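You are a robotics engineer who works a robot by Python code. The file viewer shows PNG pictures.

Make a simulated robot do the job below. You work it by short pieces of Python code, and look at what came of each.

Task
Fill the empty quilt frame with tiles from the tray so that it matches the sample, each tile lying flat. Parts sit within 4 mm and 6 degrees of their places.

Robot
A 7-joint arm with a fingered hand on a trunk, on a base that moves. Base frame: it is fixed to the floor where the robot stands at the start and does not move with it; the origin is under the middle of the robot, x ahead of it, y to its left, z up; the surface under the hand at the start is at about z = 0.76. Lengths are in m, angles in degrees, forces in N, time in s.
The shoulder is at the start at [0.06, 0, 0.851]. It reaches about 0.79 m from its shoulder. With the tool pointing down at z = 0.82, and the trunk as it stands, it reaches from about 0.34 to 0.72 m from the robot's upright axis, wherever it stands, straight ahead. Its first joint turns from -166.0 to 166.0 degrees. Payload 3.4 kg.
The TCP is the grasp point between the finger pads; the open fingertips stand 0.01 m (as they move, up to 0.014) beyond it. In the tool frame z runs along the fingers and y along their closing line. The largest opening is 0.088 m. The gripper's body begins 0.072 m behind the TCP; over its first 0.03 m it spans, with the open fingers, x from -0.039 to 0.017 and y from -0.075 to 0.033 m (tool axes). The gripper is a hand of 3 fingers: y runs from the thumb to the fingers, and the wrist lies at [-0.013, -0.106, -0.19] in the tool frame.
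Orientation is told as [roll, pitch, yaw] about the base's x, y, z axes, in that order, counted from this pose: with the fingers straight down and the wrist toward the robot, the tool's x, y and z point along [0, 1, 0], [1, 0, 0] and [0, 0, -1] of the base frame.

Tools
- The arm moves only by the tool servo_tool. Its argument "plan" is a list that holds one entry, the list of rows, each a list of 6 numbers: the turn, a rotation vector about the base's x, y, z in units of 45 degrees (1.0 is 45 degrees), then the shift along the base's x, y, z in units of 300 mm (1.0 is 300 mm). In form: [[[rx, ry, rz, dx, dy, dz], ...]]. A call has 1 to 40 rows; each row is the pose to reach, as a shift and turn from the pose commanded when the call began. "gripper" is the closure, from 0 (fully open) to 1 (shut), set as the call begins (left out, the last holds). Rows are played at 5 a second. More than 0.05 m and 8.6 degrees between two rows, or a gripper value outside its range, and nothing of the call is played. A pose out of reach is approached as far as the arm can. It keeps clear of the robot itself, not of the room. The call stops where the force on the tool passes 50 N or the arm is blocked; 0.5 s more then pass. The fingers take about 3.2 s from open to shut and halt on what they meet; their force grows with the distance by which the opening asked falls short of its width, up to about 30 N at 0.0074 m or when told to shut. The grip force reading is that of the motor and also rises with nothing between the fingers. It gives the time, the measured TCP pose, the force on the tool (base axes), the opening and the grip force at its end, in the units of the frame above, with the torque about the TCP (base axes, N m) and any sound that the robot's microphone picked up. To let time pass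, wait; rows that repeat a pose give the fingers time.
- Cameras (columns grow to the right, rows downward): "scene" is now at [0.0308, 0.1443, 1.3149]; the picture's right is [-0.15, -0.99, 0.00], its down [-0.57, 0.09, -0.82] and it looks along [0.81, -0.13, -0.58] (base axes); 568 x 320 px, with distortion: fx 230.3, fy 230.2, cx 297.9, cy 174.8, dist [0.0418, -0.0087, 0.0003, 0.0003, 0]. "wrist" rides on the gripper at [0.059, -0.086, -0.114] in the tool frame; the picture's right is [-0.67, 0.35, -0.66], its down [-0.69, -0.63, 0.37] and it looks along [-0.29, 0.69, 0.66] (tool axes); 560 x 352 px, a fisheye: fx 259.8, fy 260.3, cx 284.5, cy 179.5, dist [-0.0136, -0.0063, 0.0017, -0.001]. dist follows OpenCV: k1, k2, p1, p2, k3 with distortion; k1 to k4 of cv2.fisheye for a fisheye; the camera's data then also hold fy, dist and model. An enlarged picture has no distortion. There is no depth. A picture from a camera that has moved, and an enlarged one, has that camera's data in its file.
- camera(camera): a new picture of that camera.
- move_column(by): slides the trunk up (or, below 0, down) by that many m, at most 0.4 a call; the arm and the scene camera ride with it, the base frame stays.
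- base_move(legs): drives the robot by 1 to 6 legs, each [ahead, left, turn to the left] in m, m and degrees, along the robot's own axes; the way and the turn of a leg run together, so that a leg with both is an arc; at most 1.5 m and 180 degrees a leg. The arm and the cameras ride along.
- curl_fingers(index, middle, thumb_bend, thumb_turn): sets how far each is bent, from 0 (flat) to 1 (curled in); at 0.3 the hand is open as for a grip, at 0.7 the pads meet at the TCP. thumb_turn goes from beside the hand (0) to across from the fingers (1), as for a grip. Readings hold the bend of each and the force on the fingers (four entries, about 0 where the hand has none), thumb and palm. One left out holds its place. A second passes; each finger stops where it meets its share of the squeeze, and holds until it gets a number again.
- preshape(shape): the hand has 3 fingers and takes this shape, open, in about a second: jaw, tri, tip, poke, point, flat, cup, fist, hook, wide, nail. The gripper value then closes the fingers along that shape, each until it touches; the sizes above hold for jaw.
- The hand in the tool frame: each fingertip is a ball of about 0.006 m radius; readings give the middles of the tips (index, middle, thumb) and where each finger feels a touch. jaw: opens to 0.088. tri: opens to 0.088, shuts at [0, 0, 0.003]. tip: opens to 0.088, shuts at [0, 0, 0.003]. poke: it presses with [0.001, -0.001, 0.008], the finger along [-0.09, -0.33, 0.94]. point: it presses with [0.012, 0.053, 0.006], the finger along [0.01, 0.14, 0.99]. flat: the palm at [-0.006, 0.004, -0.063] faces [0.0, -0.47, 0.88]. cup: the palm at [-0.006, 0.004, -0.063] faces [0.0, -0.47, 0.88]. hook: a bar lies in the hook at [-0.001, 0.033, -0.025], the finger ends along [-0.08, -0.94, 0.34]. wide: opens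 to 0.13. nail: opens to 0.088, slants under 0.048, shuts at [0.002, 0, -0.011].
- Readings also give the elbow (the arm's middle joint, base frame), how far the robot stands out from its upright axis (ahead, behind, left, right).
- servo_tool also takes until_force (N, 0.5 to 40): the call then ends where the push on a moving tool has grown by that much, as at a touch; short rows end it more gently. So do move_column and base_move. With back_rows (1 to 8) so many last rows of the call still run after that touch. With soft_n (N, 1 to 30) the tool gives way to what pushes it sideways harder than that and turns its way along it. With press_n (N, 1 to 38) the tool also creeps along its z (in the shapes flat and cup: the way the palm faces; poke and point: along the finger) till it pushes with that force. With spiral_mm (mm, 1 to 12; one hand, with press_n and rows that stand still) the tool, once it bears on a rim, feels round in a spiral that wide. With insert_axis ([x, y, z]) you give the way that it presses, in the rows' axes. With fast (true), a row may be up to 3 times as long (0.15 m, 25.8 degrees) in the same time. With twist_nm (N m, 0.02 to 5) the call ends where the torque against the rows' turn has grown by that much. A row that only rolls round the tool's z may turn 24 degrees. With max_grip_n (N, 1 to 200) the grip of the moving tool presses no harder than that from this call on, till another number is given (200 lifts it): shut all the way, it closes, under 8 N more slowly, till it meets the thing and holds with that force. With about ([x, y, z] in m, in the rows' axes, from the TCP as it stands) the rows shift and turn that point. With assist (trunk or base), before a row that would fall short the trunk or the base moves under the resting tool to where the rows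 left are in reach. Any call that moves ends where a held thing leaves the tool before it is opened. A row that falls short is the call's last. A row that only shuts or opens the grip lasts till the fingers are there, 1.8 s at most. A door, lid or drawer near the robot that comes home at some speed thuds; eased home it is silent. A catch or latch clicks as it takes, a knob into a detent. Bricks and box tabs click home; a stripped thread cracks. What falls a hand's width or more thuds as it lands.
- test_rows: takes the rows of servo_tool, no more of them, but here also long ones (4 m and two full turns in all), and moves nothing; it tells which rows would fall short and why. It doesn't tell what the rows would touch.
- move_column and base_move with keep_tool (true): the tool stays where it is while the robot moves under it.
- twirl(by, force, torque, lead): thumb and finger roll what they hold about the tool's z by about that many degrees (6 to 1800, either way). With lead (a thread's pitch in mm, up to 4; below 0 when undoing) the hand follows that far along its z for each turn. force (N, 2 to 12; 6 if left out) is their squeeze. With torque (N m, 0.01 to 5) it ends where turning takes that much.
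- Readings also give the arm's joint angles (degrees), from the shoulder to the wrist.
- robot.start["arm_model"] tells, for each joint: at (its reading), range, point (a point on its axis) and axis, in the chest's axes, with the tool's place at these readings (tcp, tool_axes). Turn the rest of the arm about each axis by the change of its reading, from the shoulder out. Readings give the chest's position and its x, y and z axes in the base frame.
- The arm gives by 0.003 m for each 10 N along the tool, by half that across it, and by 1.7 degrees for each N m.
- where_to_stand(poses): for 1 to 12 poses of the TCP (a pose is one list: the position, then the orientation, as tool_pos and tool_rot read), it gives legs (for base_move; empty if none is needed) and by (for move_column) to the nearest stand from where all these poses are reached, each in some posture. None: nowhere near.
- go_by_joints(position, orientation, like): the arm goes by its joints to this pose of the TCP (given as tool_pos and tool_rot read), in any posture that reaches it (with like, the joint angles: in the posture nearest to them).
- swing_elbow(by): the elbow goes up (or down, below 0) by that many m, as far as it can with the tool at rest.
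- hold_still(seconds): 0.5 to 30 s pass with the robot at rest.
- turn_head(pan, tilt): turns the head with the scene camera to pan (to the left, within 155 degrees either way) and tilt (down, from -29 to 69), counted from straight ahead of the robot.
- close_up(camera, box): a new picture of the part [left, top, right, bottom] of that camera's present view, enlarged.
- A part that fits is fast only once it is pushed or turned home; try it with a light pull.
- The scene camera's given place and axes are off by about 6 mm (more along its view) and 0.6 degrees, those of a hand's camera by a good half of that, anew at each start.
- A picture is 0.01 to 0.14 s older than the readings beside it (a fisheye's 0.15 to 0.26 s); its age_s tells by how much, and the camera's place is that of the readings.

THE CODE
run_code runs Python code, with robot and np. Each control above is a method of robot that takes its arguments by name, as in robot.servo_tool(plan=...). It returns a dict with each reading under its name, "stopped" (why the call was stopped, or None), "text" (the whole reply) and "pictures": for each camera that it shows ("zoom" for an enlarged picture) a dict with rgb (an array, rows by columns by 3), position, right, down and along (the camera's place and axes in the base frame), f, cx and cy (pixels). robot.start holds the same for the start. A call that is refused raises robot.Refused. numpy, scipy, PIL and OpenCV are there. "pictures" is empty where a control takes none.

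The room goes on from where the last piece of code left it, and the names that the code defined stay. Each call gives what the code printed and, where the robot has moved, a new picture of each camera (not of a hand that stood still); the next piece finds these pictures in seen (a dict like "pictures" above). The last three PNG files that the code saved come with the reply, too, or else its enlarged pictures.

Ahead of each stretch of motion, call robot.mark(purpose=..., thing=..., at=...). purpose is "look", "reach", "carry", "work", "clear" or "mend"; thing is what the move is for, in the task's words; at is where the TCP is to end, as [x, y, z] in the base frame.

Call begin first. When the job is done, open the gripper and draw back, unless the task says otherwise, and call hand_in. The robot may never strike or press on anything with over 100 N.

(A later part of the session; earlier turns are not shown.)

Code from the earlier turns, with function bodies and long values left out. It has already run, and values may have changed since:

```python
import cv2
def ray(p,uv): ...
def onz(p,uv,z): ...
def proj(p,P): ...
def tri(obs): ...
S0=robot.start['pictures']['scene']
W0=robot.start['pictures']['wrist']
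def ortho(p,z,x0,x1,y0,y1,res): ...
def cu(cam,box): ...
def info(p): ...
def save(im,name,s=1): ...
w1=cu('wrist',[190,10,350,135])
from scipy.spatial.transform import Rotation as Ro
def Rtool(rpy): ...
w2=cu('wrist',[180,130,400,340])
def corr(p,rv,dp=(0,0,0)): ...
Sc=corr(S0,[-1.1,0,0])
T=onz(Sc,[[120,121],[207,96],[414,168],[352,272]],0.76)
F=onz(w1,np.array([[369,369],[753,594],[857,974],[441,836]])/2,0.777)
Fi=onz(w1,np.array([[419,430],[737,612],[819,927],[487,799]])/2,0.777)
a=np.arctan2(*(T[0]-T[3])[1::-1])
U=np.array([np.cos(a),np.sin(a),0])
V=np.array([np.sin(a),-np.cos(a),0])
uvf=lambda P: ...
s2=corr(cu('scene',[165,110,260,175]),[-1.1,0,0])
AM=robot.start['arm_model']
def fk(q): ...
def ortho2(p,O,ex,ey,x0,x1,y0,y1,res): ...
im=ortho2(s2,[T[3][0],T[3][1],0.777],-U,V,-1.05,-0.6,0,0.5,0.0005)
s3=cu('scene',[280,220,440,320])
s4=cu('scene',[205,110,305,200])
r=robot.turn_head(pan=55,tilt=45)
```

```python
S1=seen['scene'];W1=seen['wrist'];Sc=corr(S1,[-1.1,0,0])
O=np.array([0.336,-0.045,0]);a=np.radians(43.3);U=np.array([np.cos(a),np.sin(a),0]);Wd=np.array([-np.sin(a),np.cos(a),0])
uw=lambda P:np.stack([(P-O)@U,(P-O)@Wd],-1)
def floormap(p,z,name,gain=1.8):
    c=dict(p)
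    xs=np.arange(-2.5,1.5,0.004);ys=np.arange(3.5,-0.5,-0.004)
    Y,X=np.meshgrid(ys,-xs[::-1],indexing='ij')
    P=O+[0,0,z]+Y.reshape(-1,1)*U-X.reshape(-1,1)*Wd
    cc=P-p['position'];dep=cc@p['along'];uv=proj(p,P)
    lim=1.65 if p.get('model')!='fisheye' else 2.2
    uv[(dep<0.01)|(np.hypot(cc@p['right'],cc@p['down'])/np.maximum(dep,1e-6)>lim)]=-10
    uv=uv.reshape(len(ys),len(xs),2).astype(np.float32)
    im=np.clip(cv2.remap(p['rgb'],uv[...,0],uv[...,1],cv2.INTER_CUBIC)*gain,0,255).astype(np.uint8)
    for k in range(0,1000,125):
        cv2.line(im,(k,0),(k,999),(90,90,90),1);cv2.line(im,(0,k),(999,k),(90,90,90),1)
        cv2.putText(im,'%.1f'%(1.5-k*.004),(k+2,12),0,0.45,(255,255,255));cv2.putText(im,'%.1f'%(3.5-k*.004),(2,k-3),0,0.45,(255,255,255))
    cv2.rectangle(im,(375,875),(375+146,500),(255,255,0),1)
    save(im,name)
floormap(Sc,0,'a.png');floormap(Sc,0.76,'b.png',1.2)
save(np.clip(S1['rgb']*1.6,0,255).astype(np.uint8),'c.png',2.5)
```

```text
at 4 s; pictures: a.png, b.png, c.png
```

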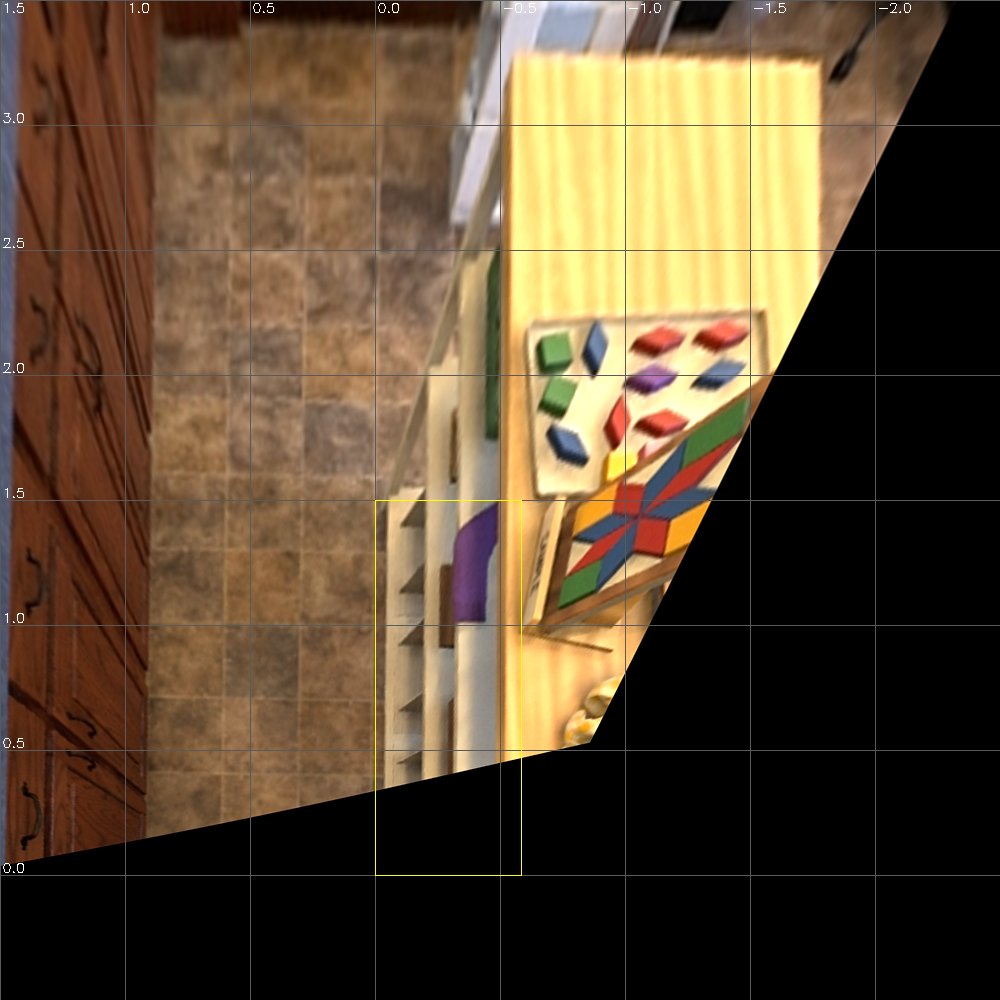

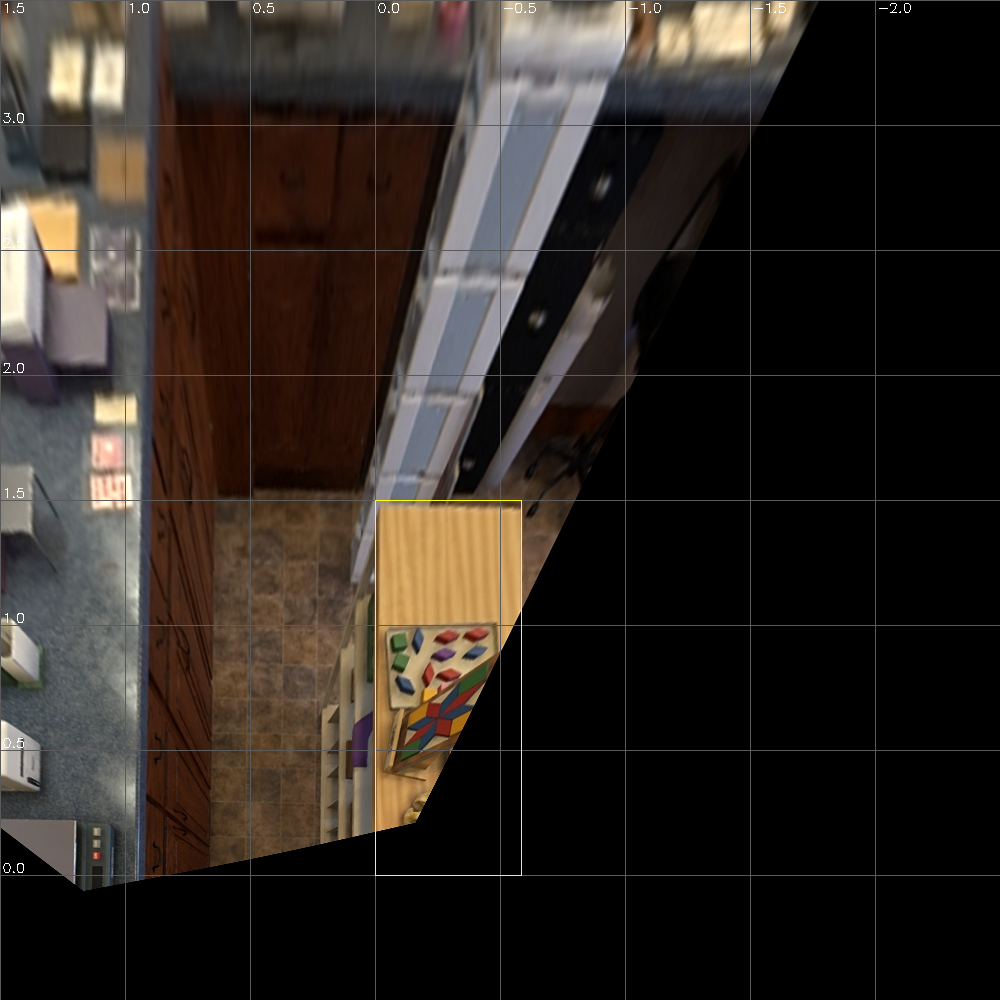

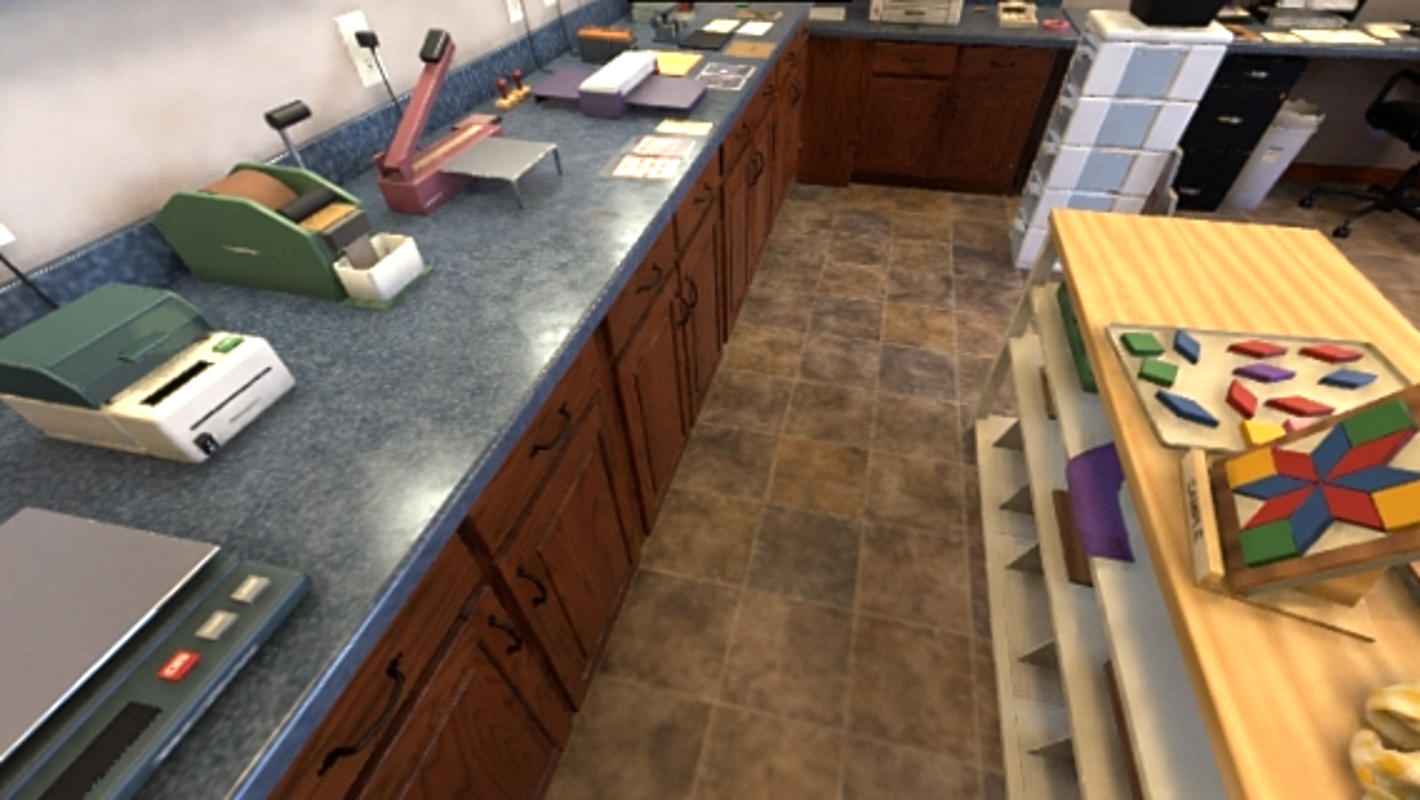

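```python
def rot2(d): d=np.radians(d);return np.array([[np.cos(d),-np.sin(d)],[np.sin(d),np.cos(d)]])
def wrap(a): return (a+180)%360-180
def leg(cur,tgt):
    th=wrap(tgt[2]-cur[2]);d=rot2(-cur[2]-th/2)@(np.array(tgt[:2])-np.array(cur[:2]))
    h=np.radians(th)/2;k=1 if abs(h)<1e-6 else h/np.sin(h)
    return [float(d[0]*k),float(d[1]*k),float(th)]
def tp(u,w,h): P=O+u*U+w*Wd;return [P[0],P[1],43.3+h]
def tcp_at(b,loc=(0.461,-0.066,1.108)): return [*map(float,np.array(b[:2])+rot2(b[2])@loc[:2]),loc[2]]
cur=r['robot x, y, heading'];t1=tp(0.15,0.44,-90);t2=tp(1.45,0.44,-90)
print(leg(cur,t1),leg(t1,t2))
robot.mark(purpose="reach",thing="quilt frame and tray (far side of the table)",at=tcp_at(t1))
r=robot.base_move(legs=[leg(cur,t1)]);cur=r['robot x, y, heading'];print(r['stopped'],cur,t1,r['time'])
PA=r['pictures']
if r['stopped'] is None and np.linalg.norm(np.array(cur[:2])-t1[:2])<0.06:
    t2=tp(0.9,0.44,-90)
    robot.mark(purpose="reach",thing="quilt frame and tray (far side of the table)",at=tcp_at(t2))
    r=robot.base_move(legs=[leg(cur,t2)]);cur=r['robot x, y, heading'];print(r['text'],t2)
```

```text
[-0.017357445360671037, 0.4126139973679039, -46.80000000000001] [3.5809430977170373e-16, 1.3, 0.0]
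None [0.1509, 0.3799, -47.6] [np.float64(0.1434058383605361), np.float64(0.37809276630827904), -46.7] 6.6
time: 10.7
tool_pos: [0.9606, 0.5144, 1.1087]
tool_rot: [0.0, 0.0, -46.8]
ft_force: [0.8, -0.2, -0.4]
ft_torque: [-0.01, 0.01, 0.01]
gripper_width: 0.0876
grasp_force: 0.0
shape: jaw
bend: [0.3, 0.3, 0.3, 0.97]
finger forces: [0.0, 0.1, 0.0, 0.1, 0.0, 0.0]
fingertips: [[0.0053, 0.0493, 0.0026], [-0.0095, 0.0498, 0.0028], [0.0005, -0.0498, 0.0006]]
joint angles: [7.6, -7.4, -6.0, 90.7, 8.6, 60.8, -15.6]
elbow: [0.7274, 0.8471, 1.2279]
trunk travel left (down, up): [-0.439, 0.151]
robot x, y, heading: [0.6917, 0.8946, -46.9]
stands out: [0.525, 0.268, 0.279, 0.271]
chest position: [0.6911, 0.894, 0.9653]
chest axes: [[0.6844, -0.7291, 0.0005], [0.7291, 0.6844, -0.0002], [-0.0002, 0.0005, 1.0]]
head pan, tilt: [54.9, 45.1] [np.float64(0.689235406603444), np.float64(0.8924565310038111), -46.7]
at 11 s; pictures: scene, wrist
```

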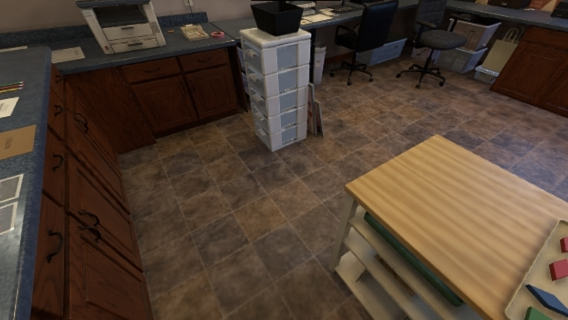

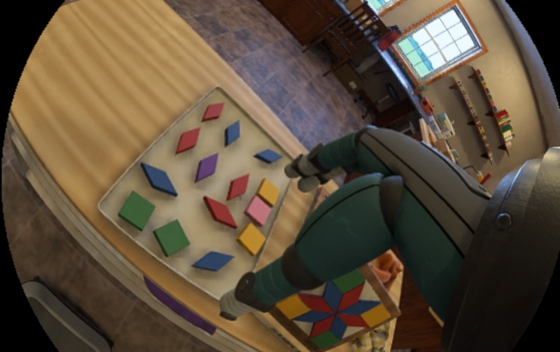

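```python
S2=seen['scene'];W2=seen['wrist'];R2=r
floormap(corr(S2,[-1.1,0,0]),0,'a.png')
N_tray=cu('wrist',[100,85,300,300]);save(N_tray['rgb'],'b.png',2)
N_samp=cu('wrist',[260,250,410,352]);save(N_samp['rgb'],'c.png',2)
N_parts=[cu('wrist',b) for b in ([110,155,210,262],[180,180,285,280],[165,95,285,205])]
print(info(N_tray),info(N_samp))
```

```text
{'position': array([0.9437, 0.6184, 1.2219]), 'right': array([-0.2504, -0.7116,  0.6565]), 'down': array([-0.9307, -0.0096, -0.3656]), 'along': array([ 0.2665, -0.7025, -0.6598]), 'f': 505.5, 'cx': 509.0, 'cy': 239.9, 'age_s': 0.182} {'position': array([0.9437, 0.6184, 1.2219]), 'right': array([-0.2504, -0.7116,  0.6565]), 'down': array([-0.9307, -0.0096, -0.3656]), 'along': array([ 0.2665, -0.7025, -0.6598]), 'f': 740.0, 'cx': 83.0, 'cy': -150.3, 'age_s': 0.182}
at 11 s; pictures: a.png, b.png, c.png
```

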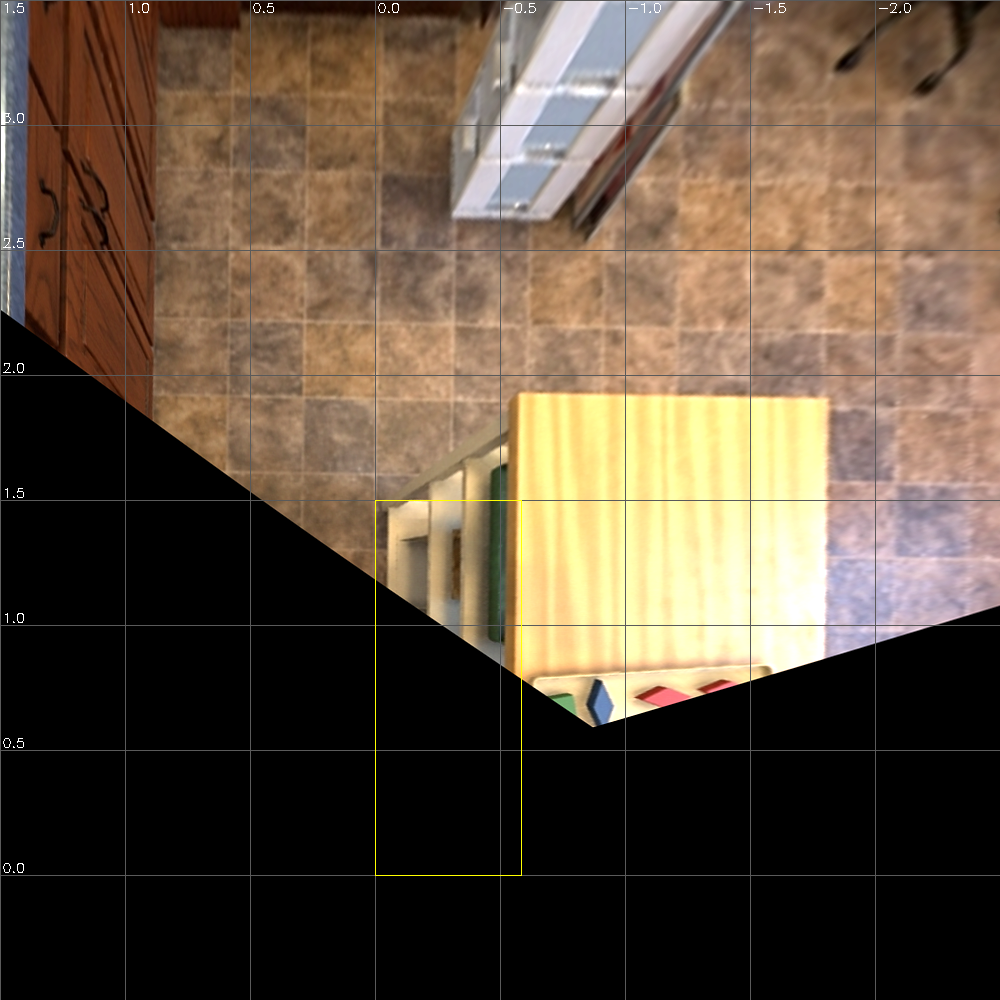

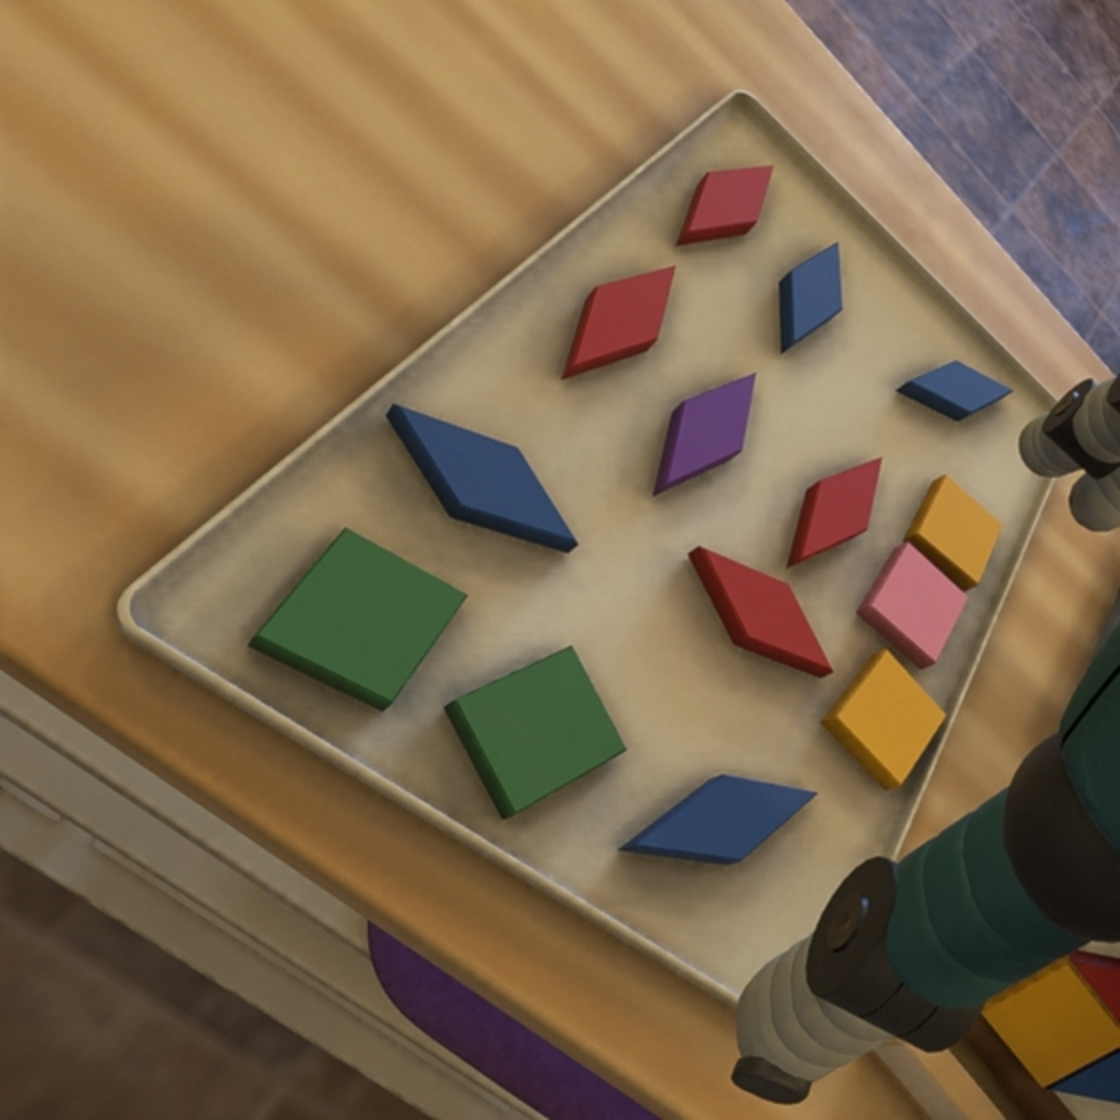

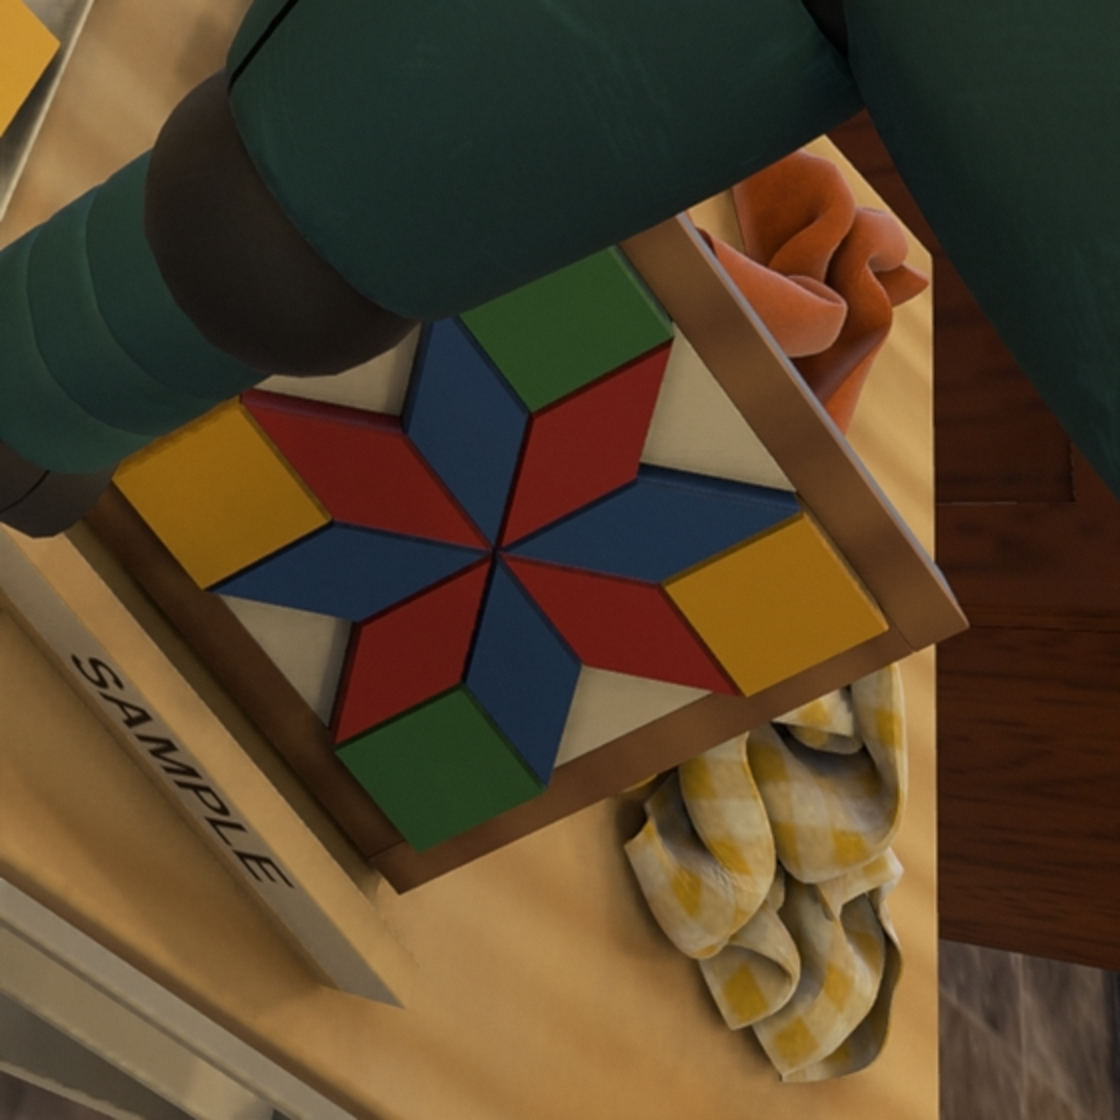

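```python
q=1/np.sqrt(2)
src=np.array([[495,552],[887,628],[415,851],[113,479],[532,413],[665,584],[465,686],[332,521]])/2-0.25
dst=np.array([[0,0],[1+q,1+q],[1+q,-1-q],[-1-q,-1-q],[-q,q],[q,q],[q,-q],[-q,-q]])
H,_=cv2.findHomography(src,dst*[240,-240]+550)
save(np.clip(cv2.warpPerspective(N_samp['rgb'],H,(1100,1100),flags=cv2.INTER_CUBIC)*1.7,0,255).astype(np.uint8),'a.png')
im=ortho2(N_tray,O+[0,0,0.777],-U,-Wd,-1.05,-0.6,0,0.5,0.0005)
for k in range(0,1000,100):
    cv2.line(im,(k,0),(k,999),(90,90,90),1);cv2.line(im,(0,k),(999,k),(90,90,90),1)
save(im,'b.png')
z=cu('wrist',[305,280,375,345]);save(np.clip(z['rgb']*1.8,0,255).astype(np.uint8),'c.png',2);print(info(z))
```

```text
{'position': array([0.9437, 0.6184, 1.2219]), 'right': array([-0.2504, -0.7116,  0.6565]), 'down': array([-0.9307, -0.0096, -0.3656]), 'along': array([ 0.2665, -0.7025, -0.6598]), 'f': 1477.9, 'cx': -100.7, 'cy': -603.6, 'age_s': 0.182}
at 11 s; pictures: a.png, b.png, c.png
```

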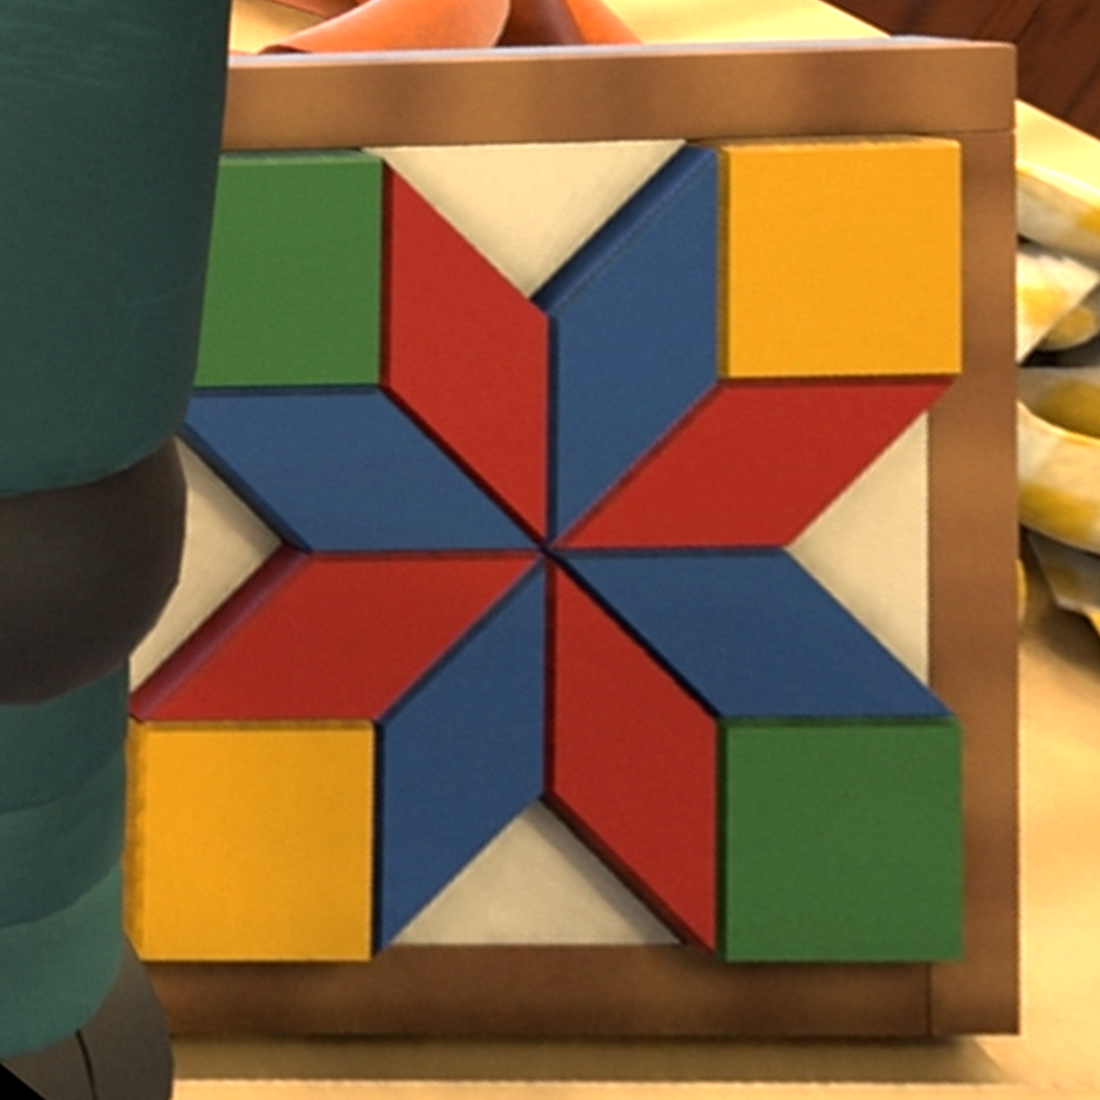

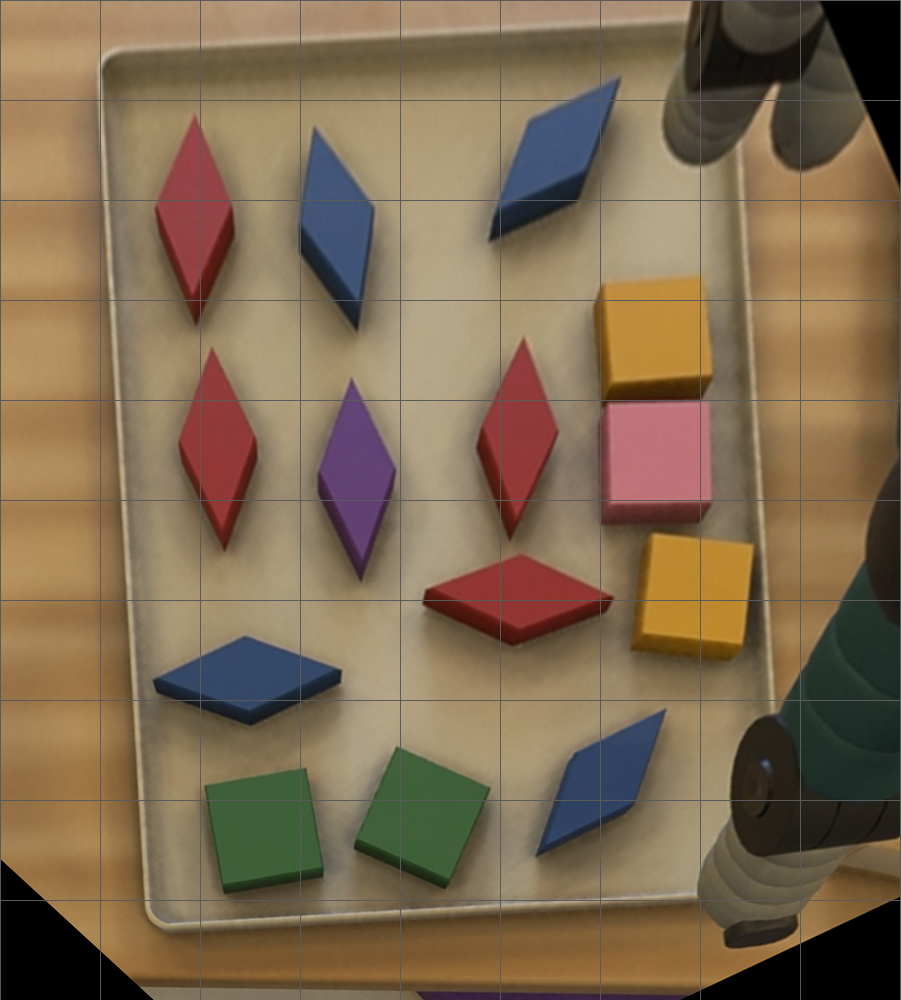

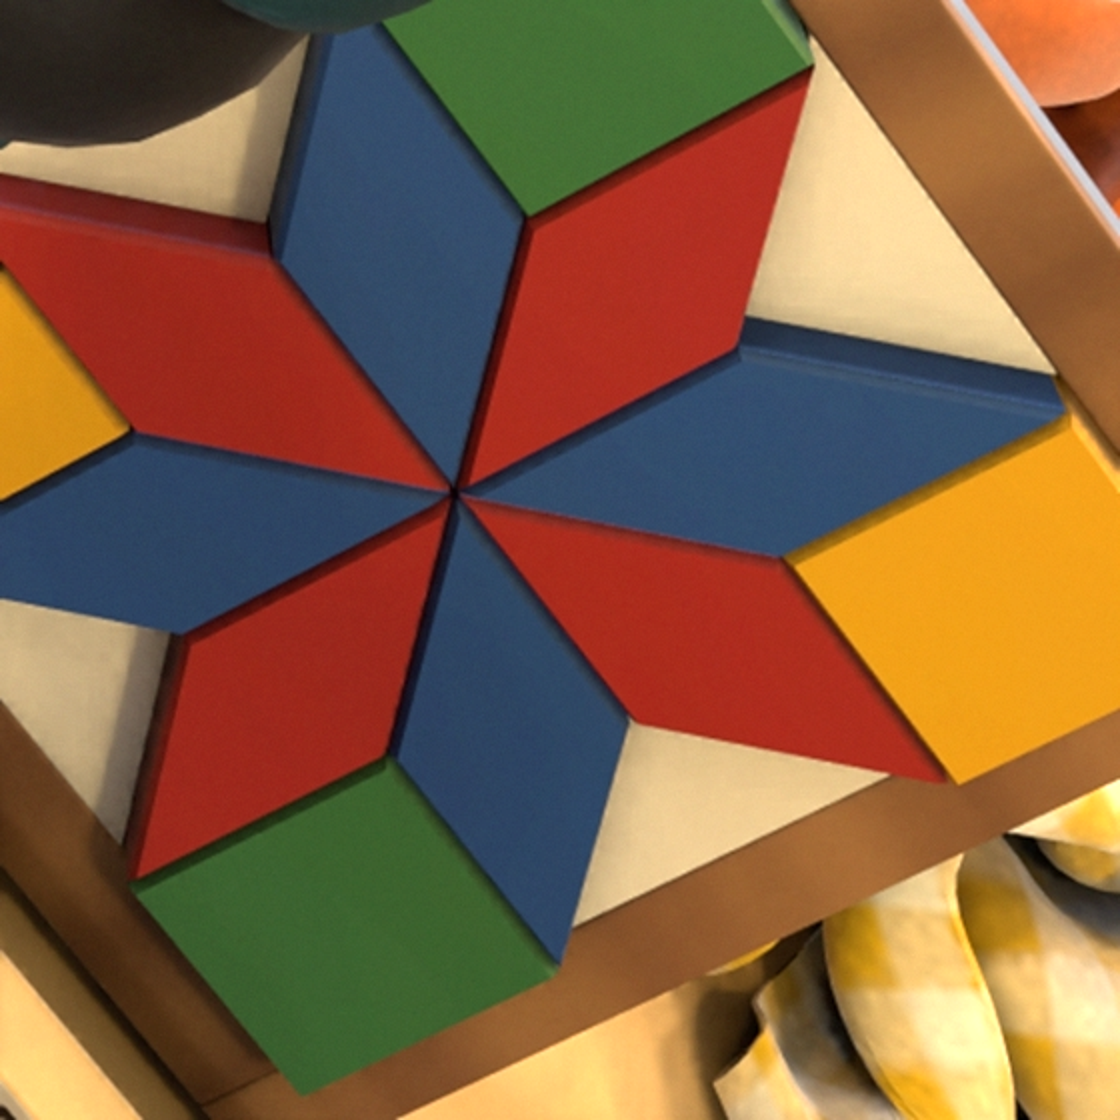

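```python
def rowto(P0,Rm0,P1,Rm1):
    rv=Ro.from_matrix(Rm1@Rm0.T).as_rotvec(degrees=True)/45
    return [*map(float,rv),*map(float,(np.array(P1)-np.array(P0))/0.3)]
cur=R2['robot x, y, heading']
for d,pitch,yaw in [(0.72,0,0),(0.73,0,0),(0.74,0,0),(0.74,-3,0),(0.75,-3,0),(0.75,-6,0),(0.76,-8,0),(0.72,0,30),(0.72,0,-30),(0.62,0,90),(0.62,0,-90),(0.45,0,90),(0.45,0,-90),(0.45,0,135),(0.45,0,-135),(0.36,0,0)]:
    P=tcp_at(cur,(d,0,0.775))
    t=robot.test_rows(plan=[[rowto(R2['tool_pos'],Rtool(R2['tool_rot']),P,Rtool([0,pitch,cur[2]+yaw]))]])
    print(d,pitch,yaw,t['text'][:330])
b1=cu('wrist',[10,240,150,352]);save(np.clip(b1['rgb']*1.8,0,255).astype(np.uint8),'a.png',1)
save(np.clip(np.vstack([W0['rgb'][250:,:160],W1['rgb'][250:,:160]])*1.8,0,255).astype(np.uint8),'b.png',5)
```

```text
0.72 0 0 every row is in reach
fingertips at the last pose, as now bent (base frame): [[1.221, 0.336, 0.773], [1.211, 0.326, 0.772], [1.15, 0.405, 0.774]]
0.73 0 0 every row is in reach
fingertips at the last pose, as now bent (base frame): [[1.228, 0.329, 0.773], [1.218, 0.319, 0.772], [1.156, 0.398, 0.774]]
0.74 0 0 every row is in reach
fingertips at the last pose, as now bent (base frame): [[1.234, 0.322, 0.773], [1.225, 0.312, 0.772], [1.163, 0.391, 0.774]]
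0.74 -3 0 every row is in reach
fingertips at the last pose, as now bent (base frame): [[1.234, 0.322, 0.776], [1.225, 0.312, 0.775], [1.163, 0.391, 0.771]]
0.75 -3 0 every row is in reach
fingertips at the last pose, as now bent (base frame): [[1.241, 0.315, 0.776], [1.232, 0.304, 0.775], [1.17, 0.383, 0.771]]
0.75 -6 0 every row is in reach
fingertips at the last pose, as now bent (base frame): [[1.241, 0.315, 0.778], [1.232, 0.304, 0.777], [1.17, 0.383, 0.769]]
0.76 -8 0 every row is in reach
fingertips at the last pose, as now bent (base frame): [[1.248, 0.307, 0.78], [1.238, 0.297, 0.779], [1.177, 0.376, 0.767]]
0.72 0 30 would fall short: row 1 (row 1: the arm is stretched; short by 0.005 m and 0.0 degrees; no clear posture reaches the last pose from here; it does with the base 0.1 m ahead and 0.0 to the left; it does with the tool turned by [-13.0, -7.0, 0.0] degrees about the base axes; with assist the robot looks for a place from which the ro
0.72 0 -30 every row is in reach
fingertips at the last pose, as now bent (base frame): [[1.2, 0.322, 0.773], [1.186, 0.318, 0.772], [1.172, 0.418, 0.774]]
0.62 0 90 would fall short: row 1 (row 1: the arm is stretched; short by 0.006 m and 1.0 degrees; no clear posture reaches the last pose from here; it does with the base 0.1 m ahead and 0.0 to the left; it does with the tool turned by [-11.0, -10.0, 0.0] degrees about the base axes; with assist the robot looks for a place from which the r
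0.62 0 -90 every row is in reach
fingertips at the last pose, as now bent (base frame): [[1.083, 0.405, 0.773], [1.073, 0.414, 0.772], [1.152, 0.476, 0.774]]
0.45 0 90 every row is in reach
fingertips at the last pose, as now bent (base frame): [[1.032, 0.603, 0.773], [1.042, 0.594, 0.772], [0.963, 0.532, 0.774]]
0.45 0 -90 every row is in reach
fingertips at the last pose, as now bent (base frame): [[0.967, 0.529, 0.773], [0.956, 0.538, 0.772], [1.036, 0.6, 0.774]]
0.45 0 135 every row is in reach
fingertips at the last pose, as now bent (base frame): [[0.996, 0.615, 0.773], [1.01, 0.616, 0.772], [0.997, 0.516, 0.774]]
0.45 0 -135 every row is in reach
fingertips at the last pose, as now bent (base frame): [[0.95, 0.563, 0.773], [0.95, 0.577, 0.772], [1.049, 0.564, 0.774]]
0.36 0 0 would fall short: row 1 (row 1: joint 4 at its end (1 is at the shoulder); short by 0.086 m and 0.0 degrees; the last pose is in reach with the trunk moved by -0.15 m; with assist the robot looks for a place from which the rows are in reach)
fingertips at the last pose, as now bent (base frame): [[0.975, 0.599, 0.773], [0.965, 0
at 11 s; pictures: scene, wrist, a.png, b.png
```

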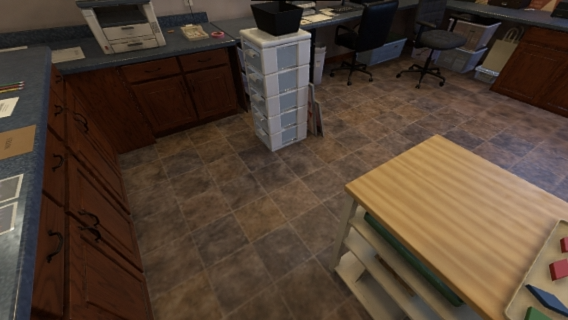

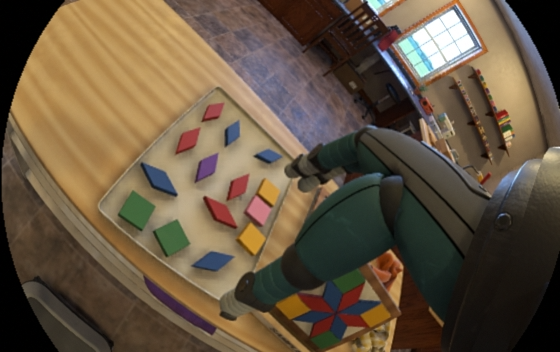

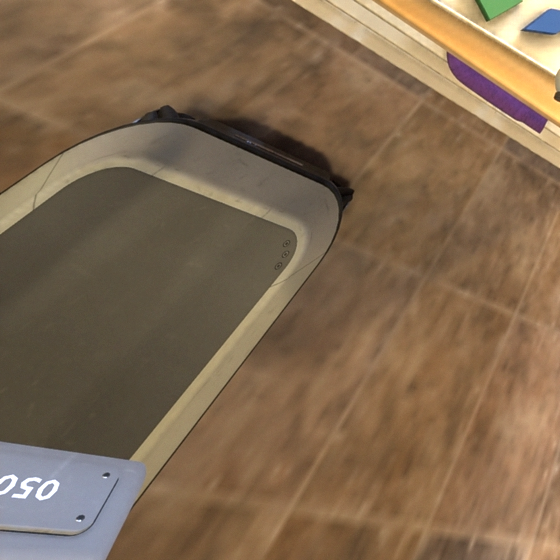

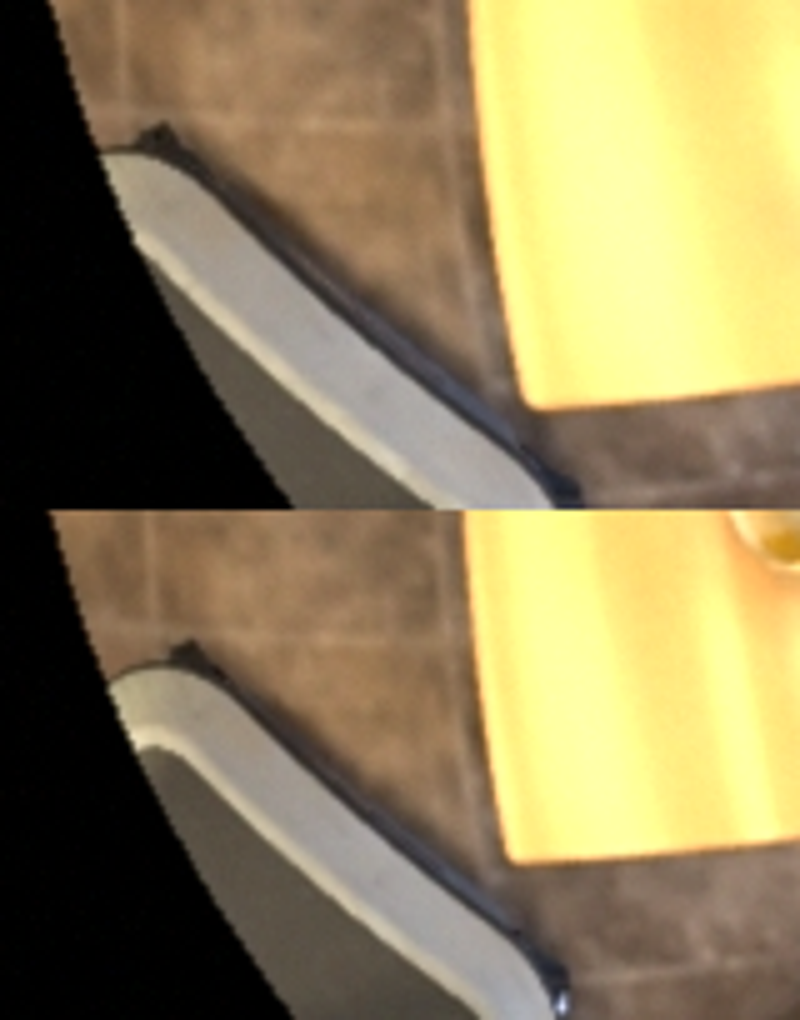

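```python
cur=R2['robot x, y, heading'];t1=tp(1.32,0.44,-90);t2=tp(2.02,-0.29,-180)
robot.mark(purpose="reach",thing="quilt frame and tray (far side of the table)",at=tcp_at(t2))
r=robot.base_move(legs=[leg(cur,t1),leg(t1,t2)]);cur=r['robot x, y, heading'];print(r['text'],t2)
floormap(corr(r['pictures']['scene'],[-1.1,0,0]),0,'a.png')
```

```text
time: 18.7
tool_pos: [1.6057, 0.852, 1.1084]
tool_rot: [0.0, 0.0, -139.3]
ft_force: [0.3, -0.8, -0.1]
ft_torque: [0.02, 0.02, -0.01]
gripper_width: 0.0876
grasp_force: 0.0
shape: jaw
bend: [0.3, 0.3, 0.3, 0.97]
finger forces: [0.0, 0.1, 0.1, 0.1, 0.1, 0.0]
fingertips: [[0.0053, 0.0493, 0.0026], [-0.0095, 0.0498, 0.0028], [0.0005, -0.0498, 0.0006]]
joint angles: [7.6, -7.4, -6.0, 90.7, 8.6, 60.8, -15.6]
elbow: [1.9488, 1.0677, 1.2301]
trunk travel left (down, up): [-0.439, 0.151]
robot x, y, heading: [1.9929, 1.1041, -139.3]
stands out: [0.525, 0.268, 0.279, 0.261]
chest position: [1.996, 1.1044, 0.9649]
chest axes: [[-0.7584, -0.6518, 0.0005], [0.6518, -0.7584, -0.0003], [0.0006, 0.0001, 1.0]]
head pan, tilt: [54.9, 45.1]
cut short: leg 2 [np.float64(2.0049882928165044), np.float64(1.129298973192709), -136.7]
Traceback (most recent call last):
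  File "code13", line 5, in <module>
    floormap(corr(r['pictures']['scene'],[-1.1,0,0]),0,'a.png')
                  ~~~~~~~~~~~~~^^^^^^^^^
KeyError: 'scene'
at 19 s; pictures: scene, wrist
```

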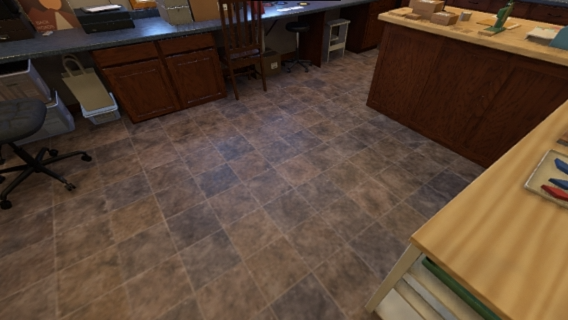

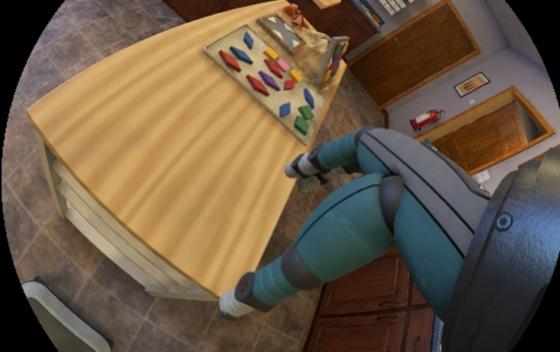

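```python
print({k:v for k,v in r.items() if k not in('text','pictures')})
S3=seen['scene'];W3=seen['wrist']
floormap(corr(S3,[-1.1,0,0]),0,'a.png');floormap(W3,0.76,'b.png',1.0)
b1=cu('wrist',[10,240,150,352]);save(np.clip(b1['rgb']*1.8,0,255).astype(np.uint8),'c.png',1)
```

```text
{'stopped': None, 'time': 18.7, 'tool_pos': [1.6057, 0.852, 1.1084], 'tool_rot': [0.0, 0.0, -139.3], 'ft_force': [0.3, -0.8, -0.1], 'ft_torque': [0.02, 0.02, -0.01], 'gripper_width': 0.0876, 'grasp_force': 0.0, 'shape': 'jaw', 'bend': [0.3, 0.3, 0.3, 0.97], 'finger forces': [0.0, 0.1, 0.1, 0.1, 0.1, 0.0], 'fingertips': [[0.0053, 0.0493, 0.0026], [-0.0095, 0.0498, 0.0028], [0.0005, -0.0498, 0.0006]], 'joint angles': [7.6, -7.4, -6.0, 90.7, 8.6, 60.8, -15.6], 'elbow': [1.9488, 1.0677, 1.2301], 'trunk travel left (down, up)': [-0.439, 0.151], 'robot x, y, heading': [1.9929, 1.1041, -139.3], 'stands out': [0.525, 0.268, 0.279, 0.261], 'chest position': [1.996, 1.1044, 0.9649], 'chest axes': [[-0.7584, -0.6518, 0.0005], [0.6518, -0.7584, -0.0003], [0.0006, 0.0001, 1.0]], 'head pan, tilt': [54.9, 45.1], 'cut short': 'leg 2'}
at 19 s; pictures: a.png, b.png, c.png
```

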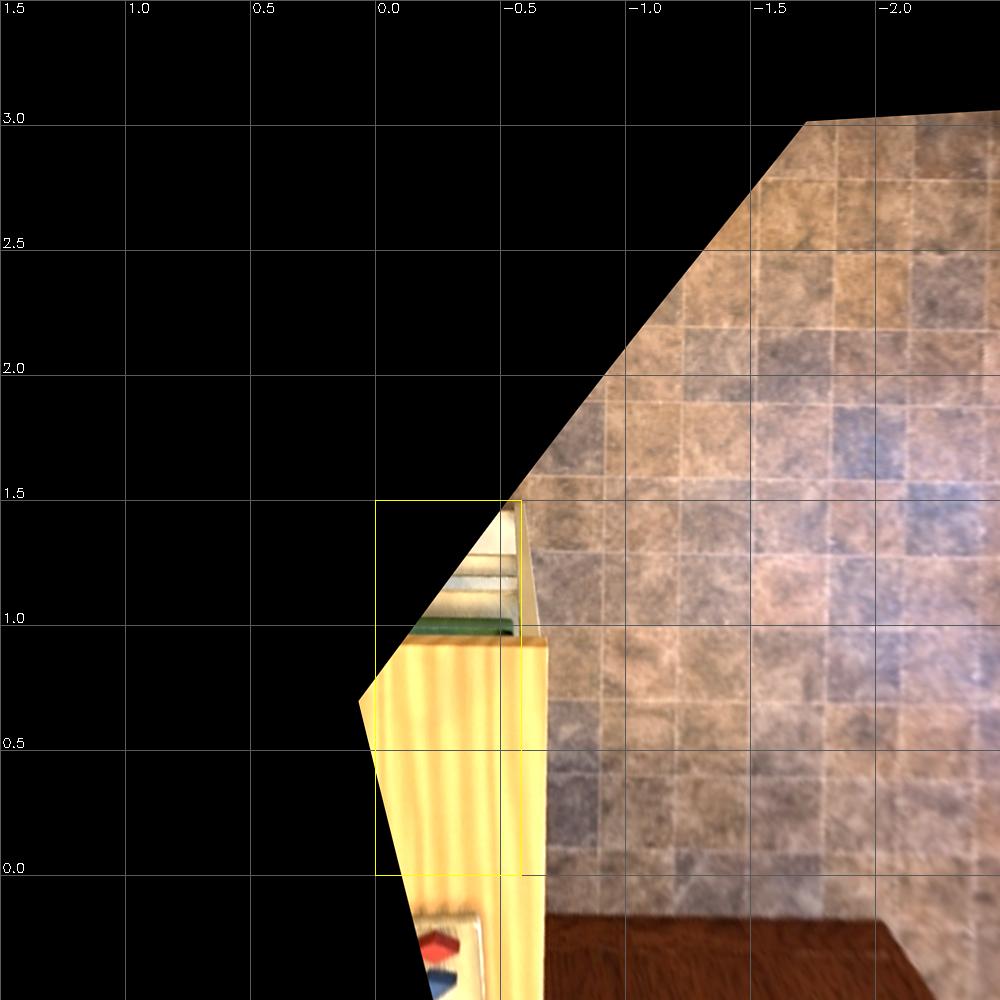

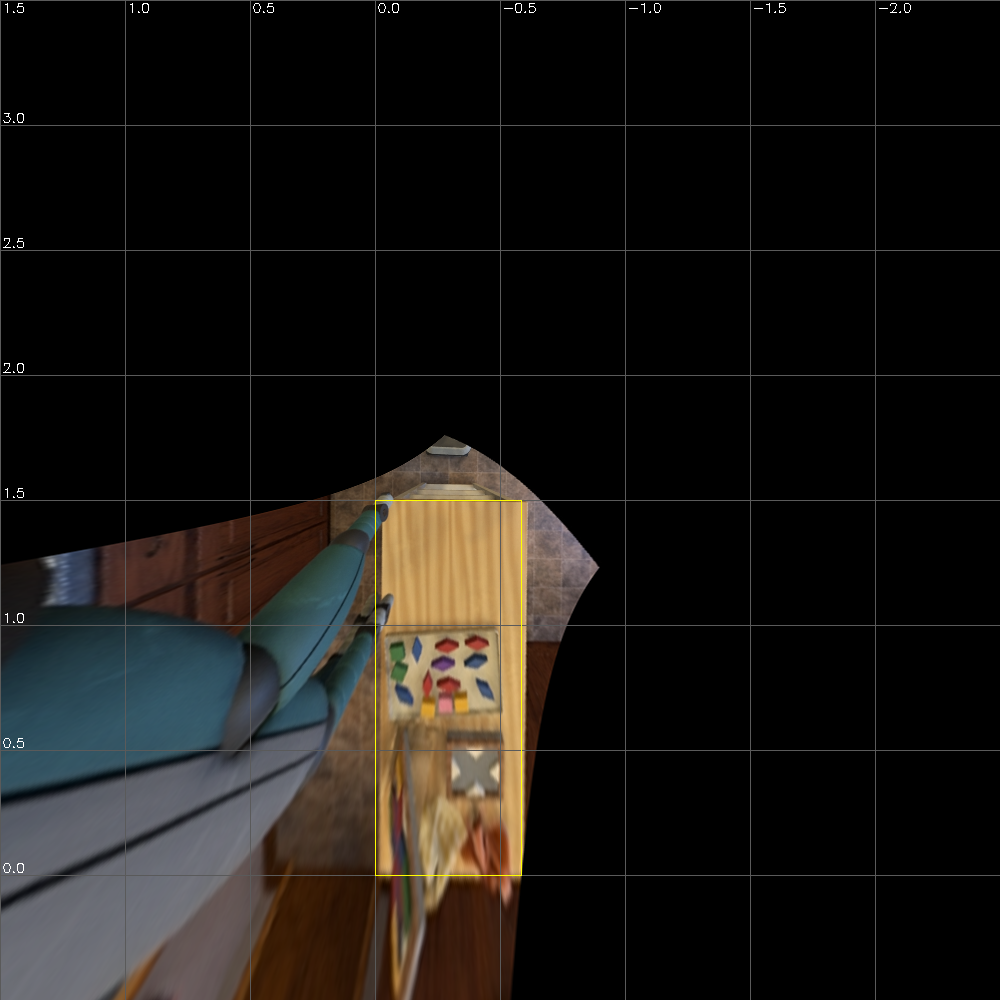

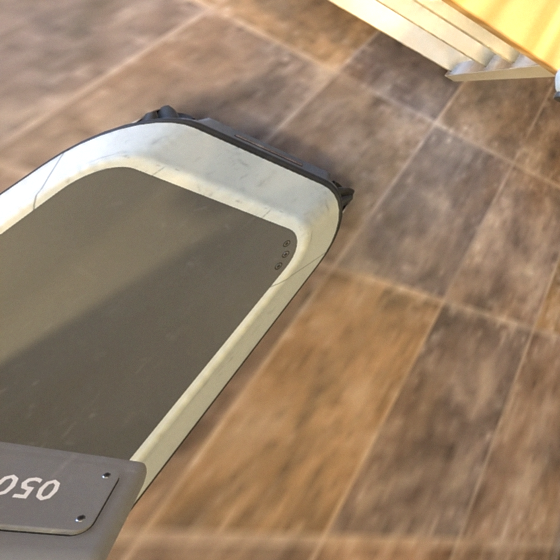

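```python
t1=tp(1.2,-1.06,-270);print(leg(cur,t1))
robot.mark(purpose="reach",thing="quilt frame and tray (far side of the table)",at=tcp_at(t1))
r=robot.base_move(legs=[leg(cur,t1)]);cur=r['robot x, y, heading'];print(r['text'],t1)
```

```text
[-0.0010090657406227434, 1.2132727854213035, -87.39999999999998]
time: 24.8
tool_pos: [1.6736, 0.394, 1.1083]
tool_rot: [0.0, 0.0, 134.2]
ft_force: [0.8, -0.7, -0.7]
ft_torque: [0.01, 0.01, -0.01]
gripper_width: 0.0876
grasp_force: 0.1
shape: jaw
bend: [0.3, 0.3, 0.3, 0.97]
finger forces: [0.0, 0.0, 0.0, 0.0, 0.1, 0.0]
fingertips: [[0.0053, 0.0493, 0.0026], [-0.0095, 0.0498, 0.0028], [0.0005, -0.0498, 0.0006]]
joint angles: [7.6, -7.4, -6.0, 90.7, 8.6, 60.8, -15.6]
elbow: [1.91, 0.0619, 1.2257]
trunk travel left (down, up): [-0.439, 0.151]
robot x, y, heading: [1.9479, 0.0226, 134.2]
stands out: [0.525, 0.261, 0.279, 0.266]
chest position: [1.9487, 0.0198, 0.9659]
chest axes: [[-0.6969, 0.7172, 0.0005], [-0.7172, -0.6969, -0.0002], [0.0001, -0.0005, 1.0]]
head pan, tilt: [54.9, 45.1]
cut short: leg 1 [np.float64(1.9362947632916714), np.float64(0.0065429003962080845), -226.7]
at 25 s; pictures: scene, wrist
```

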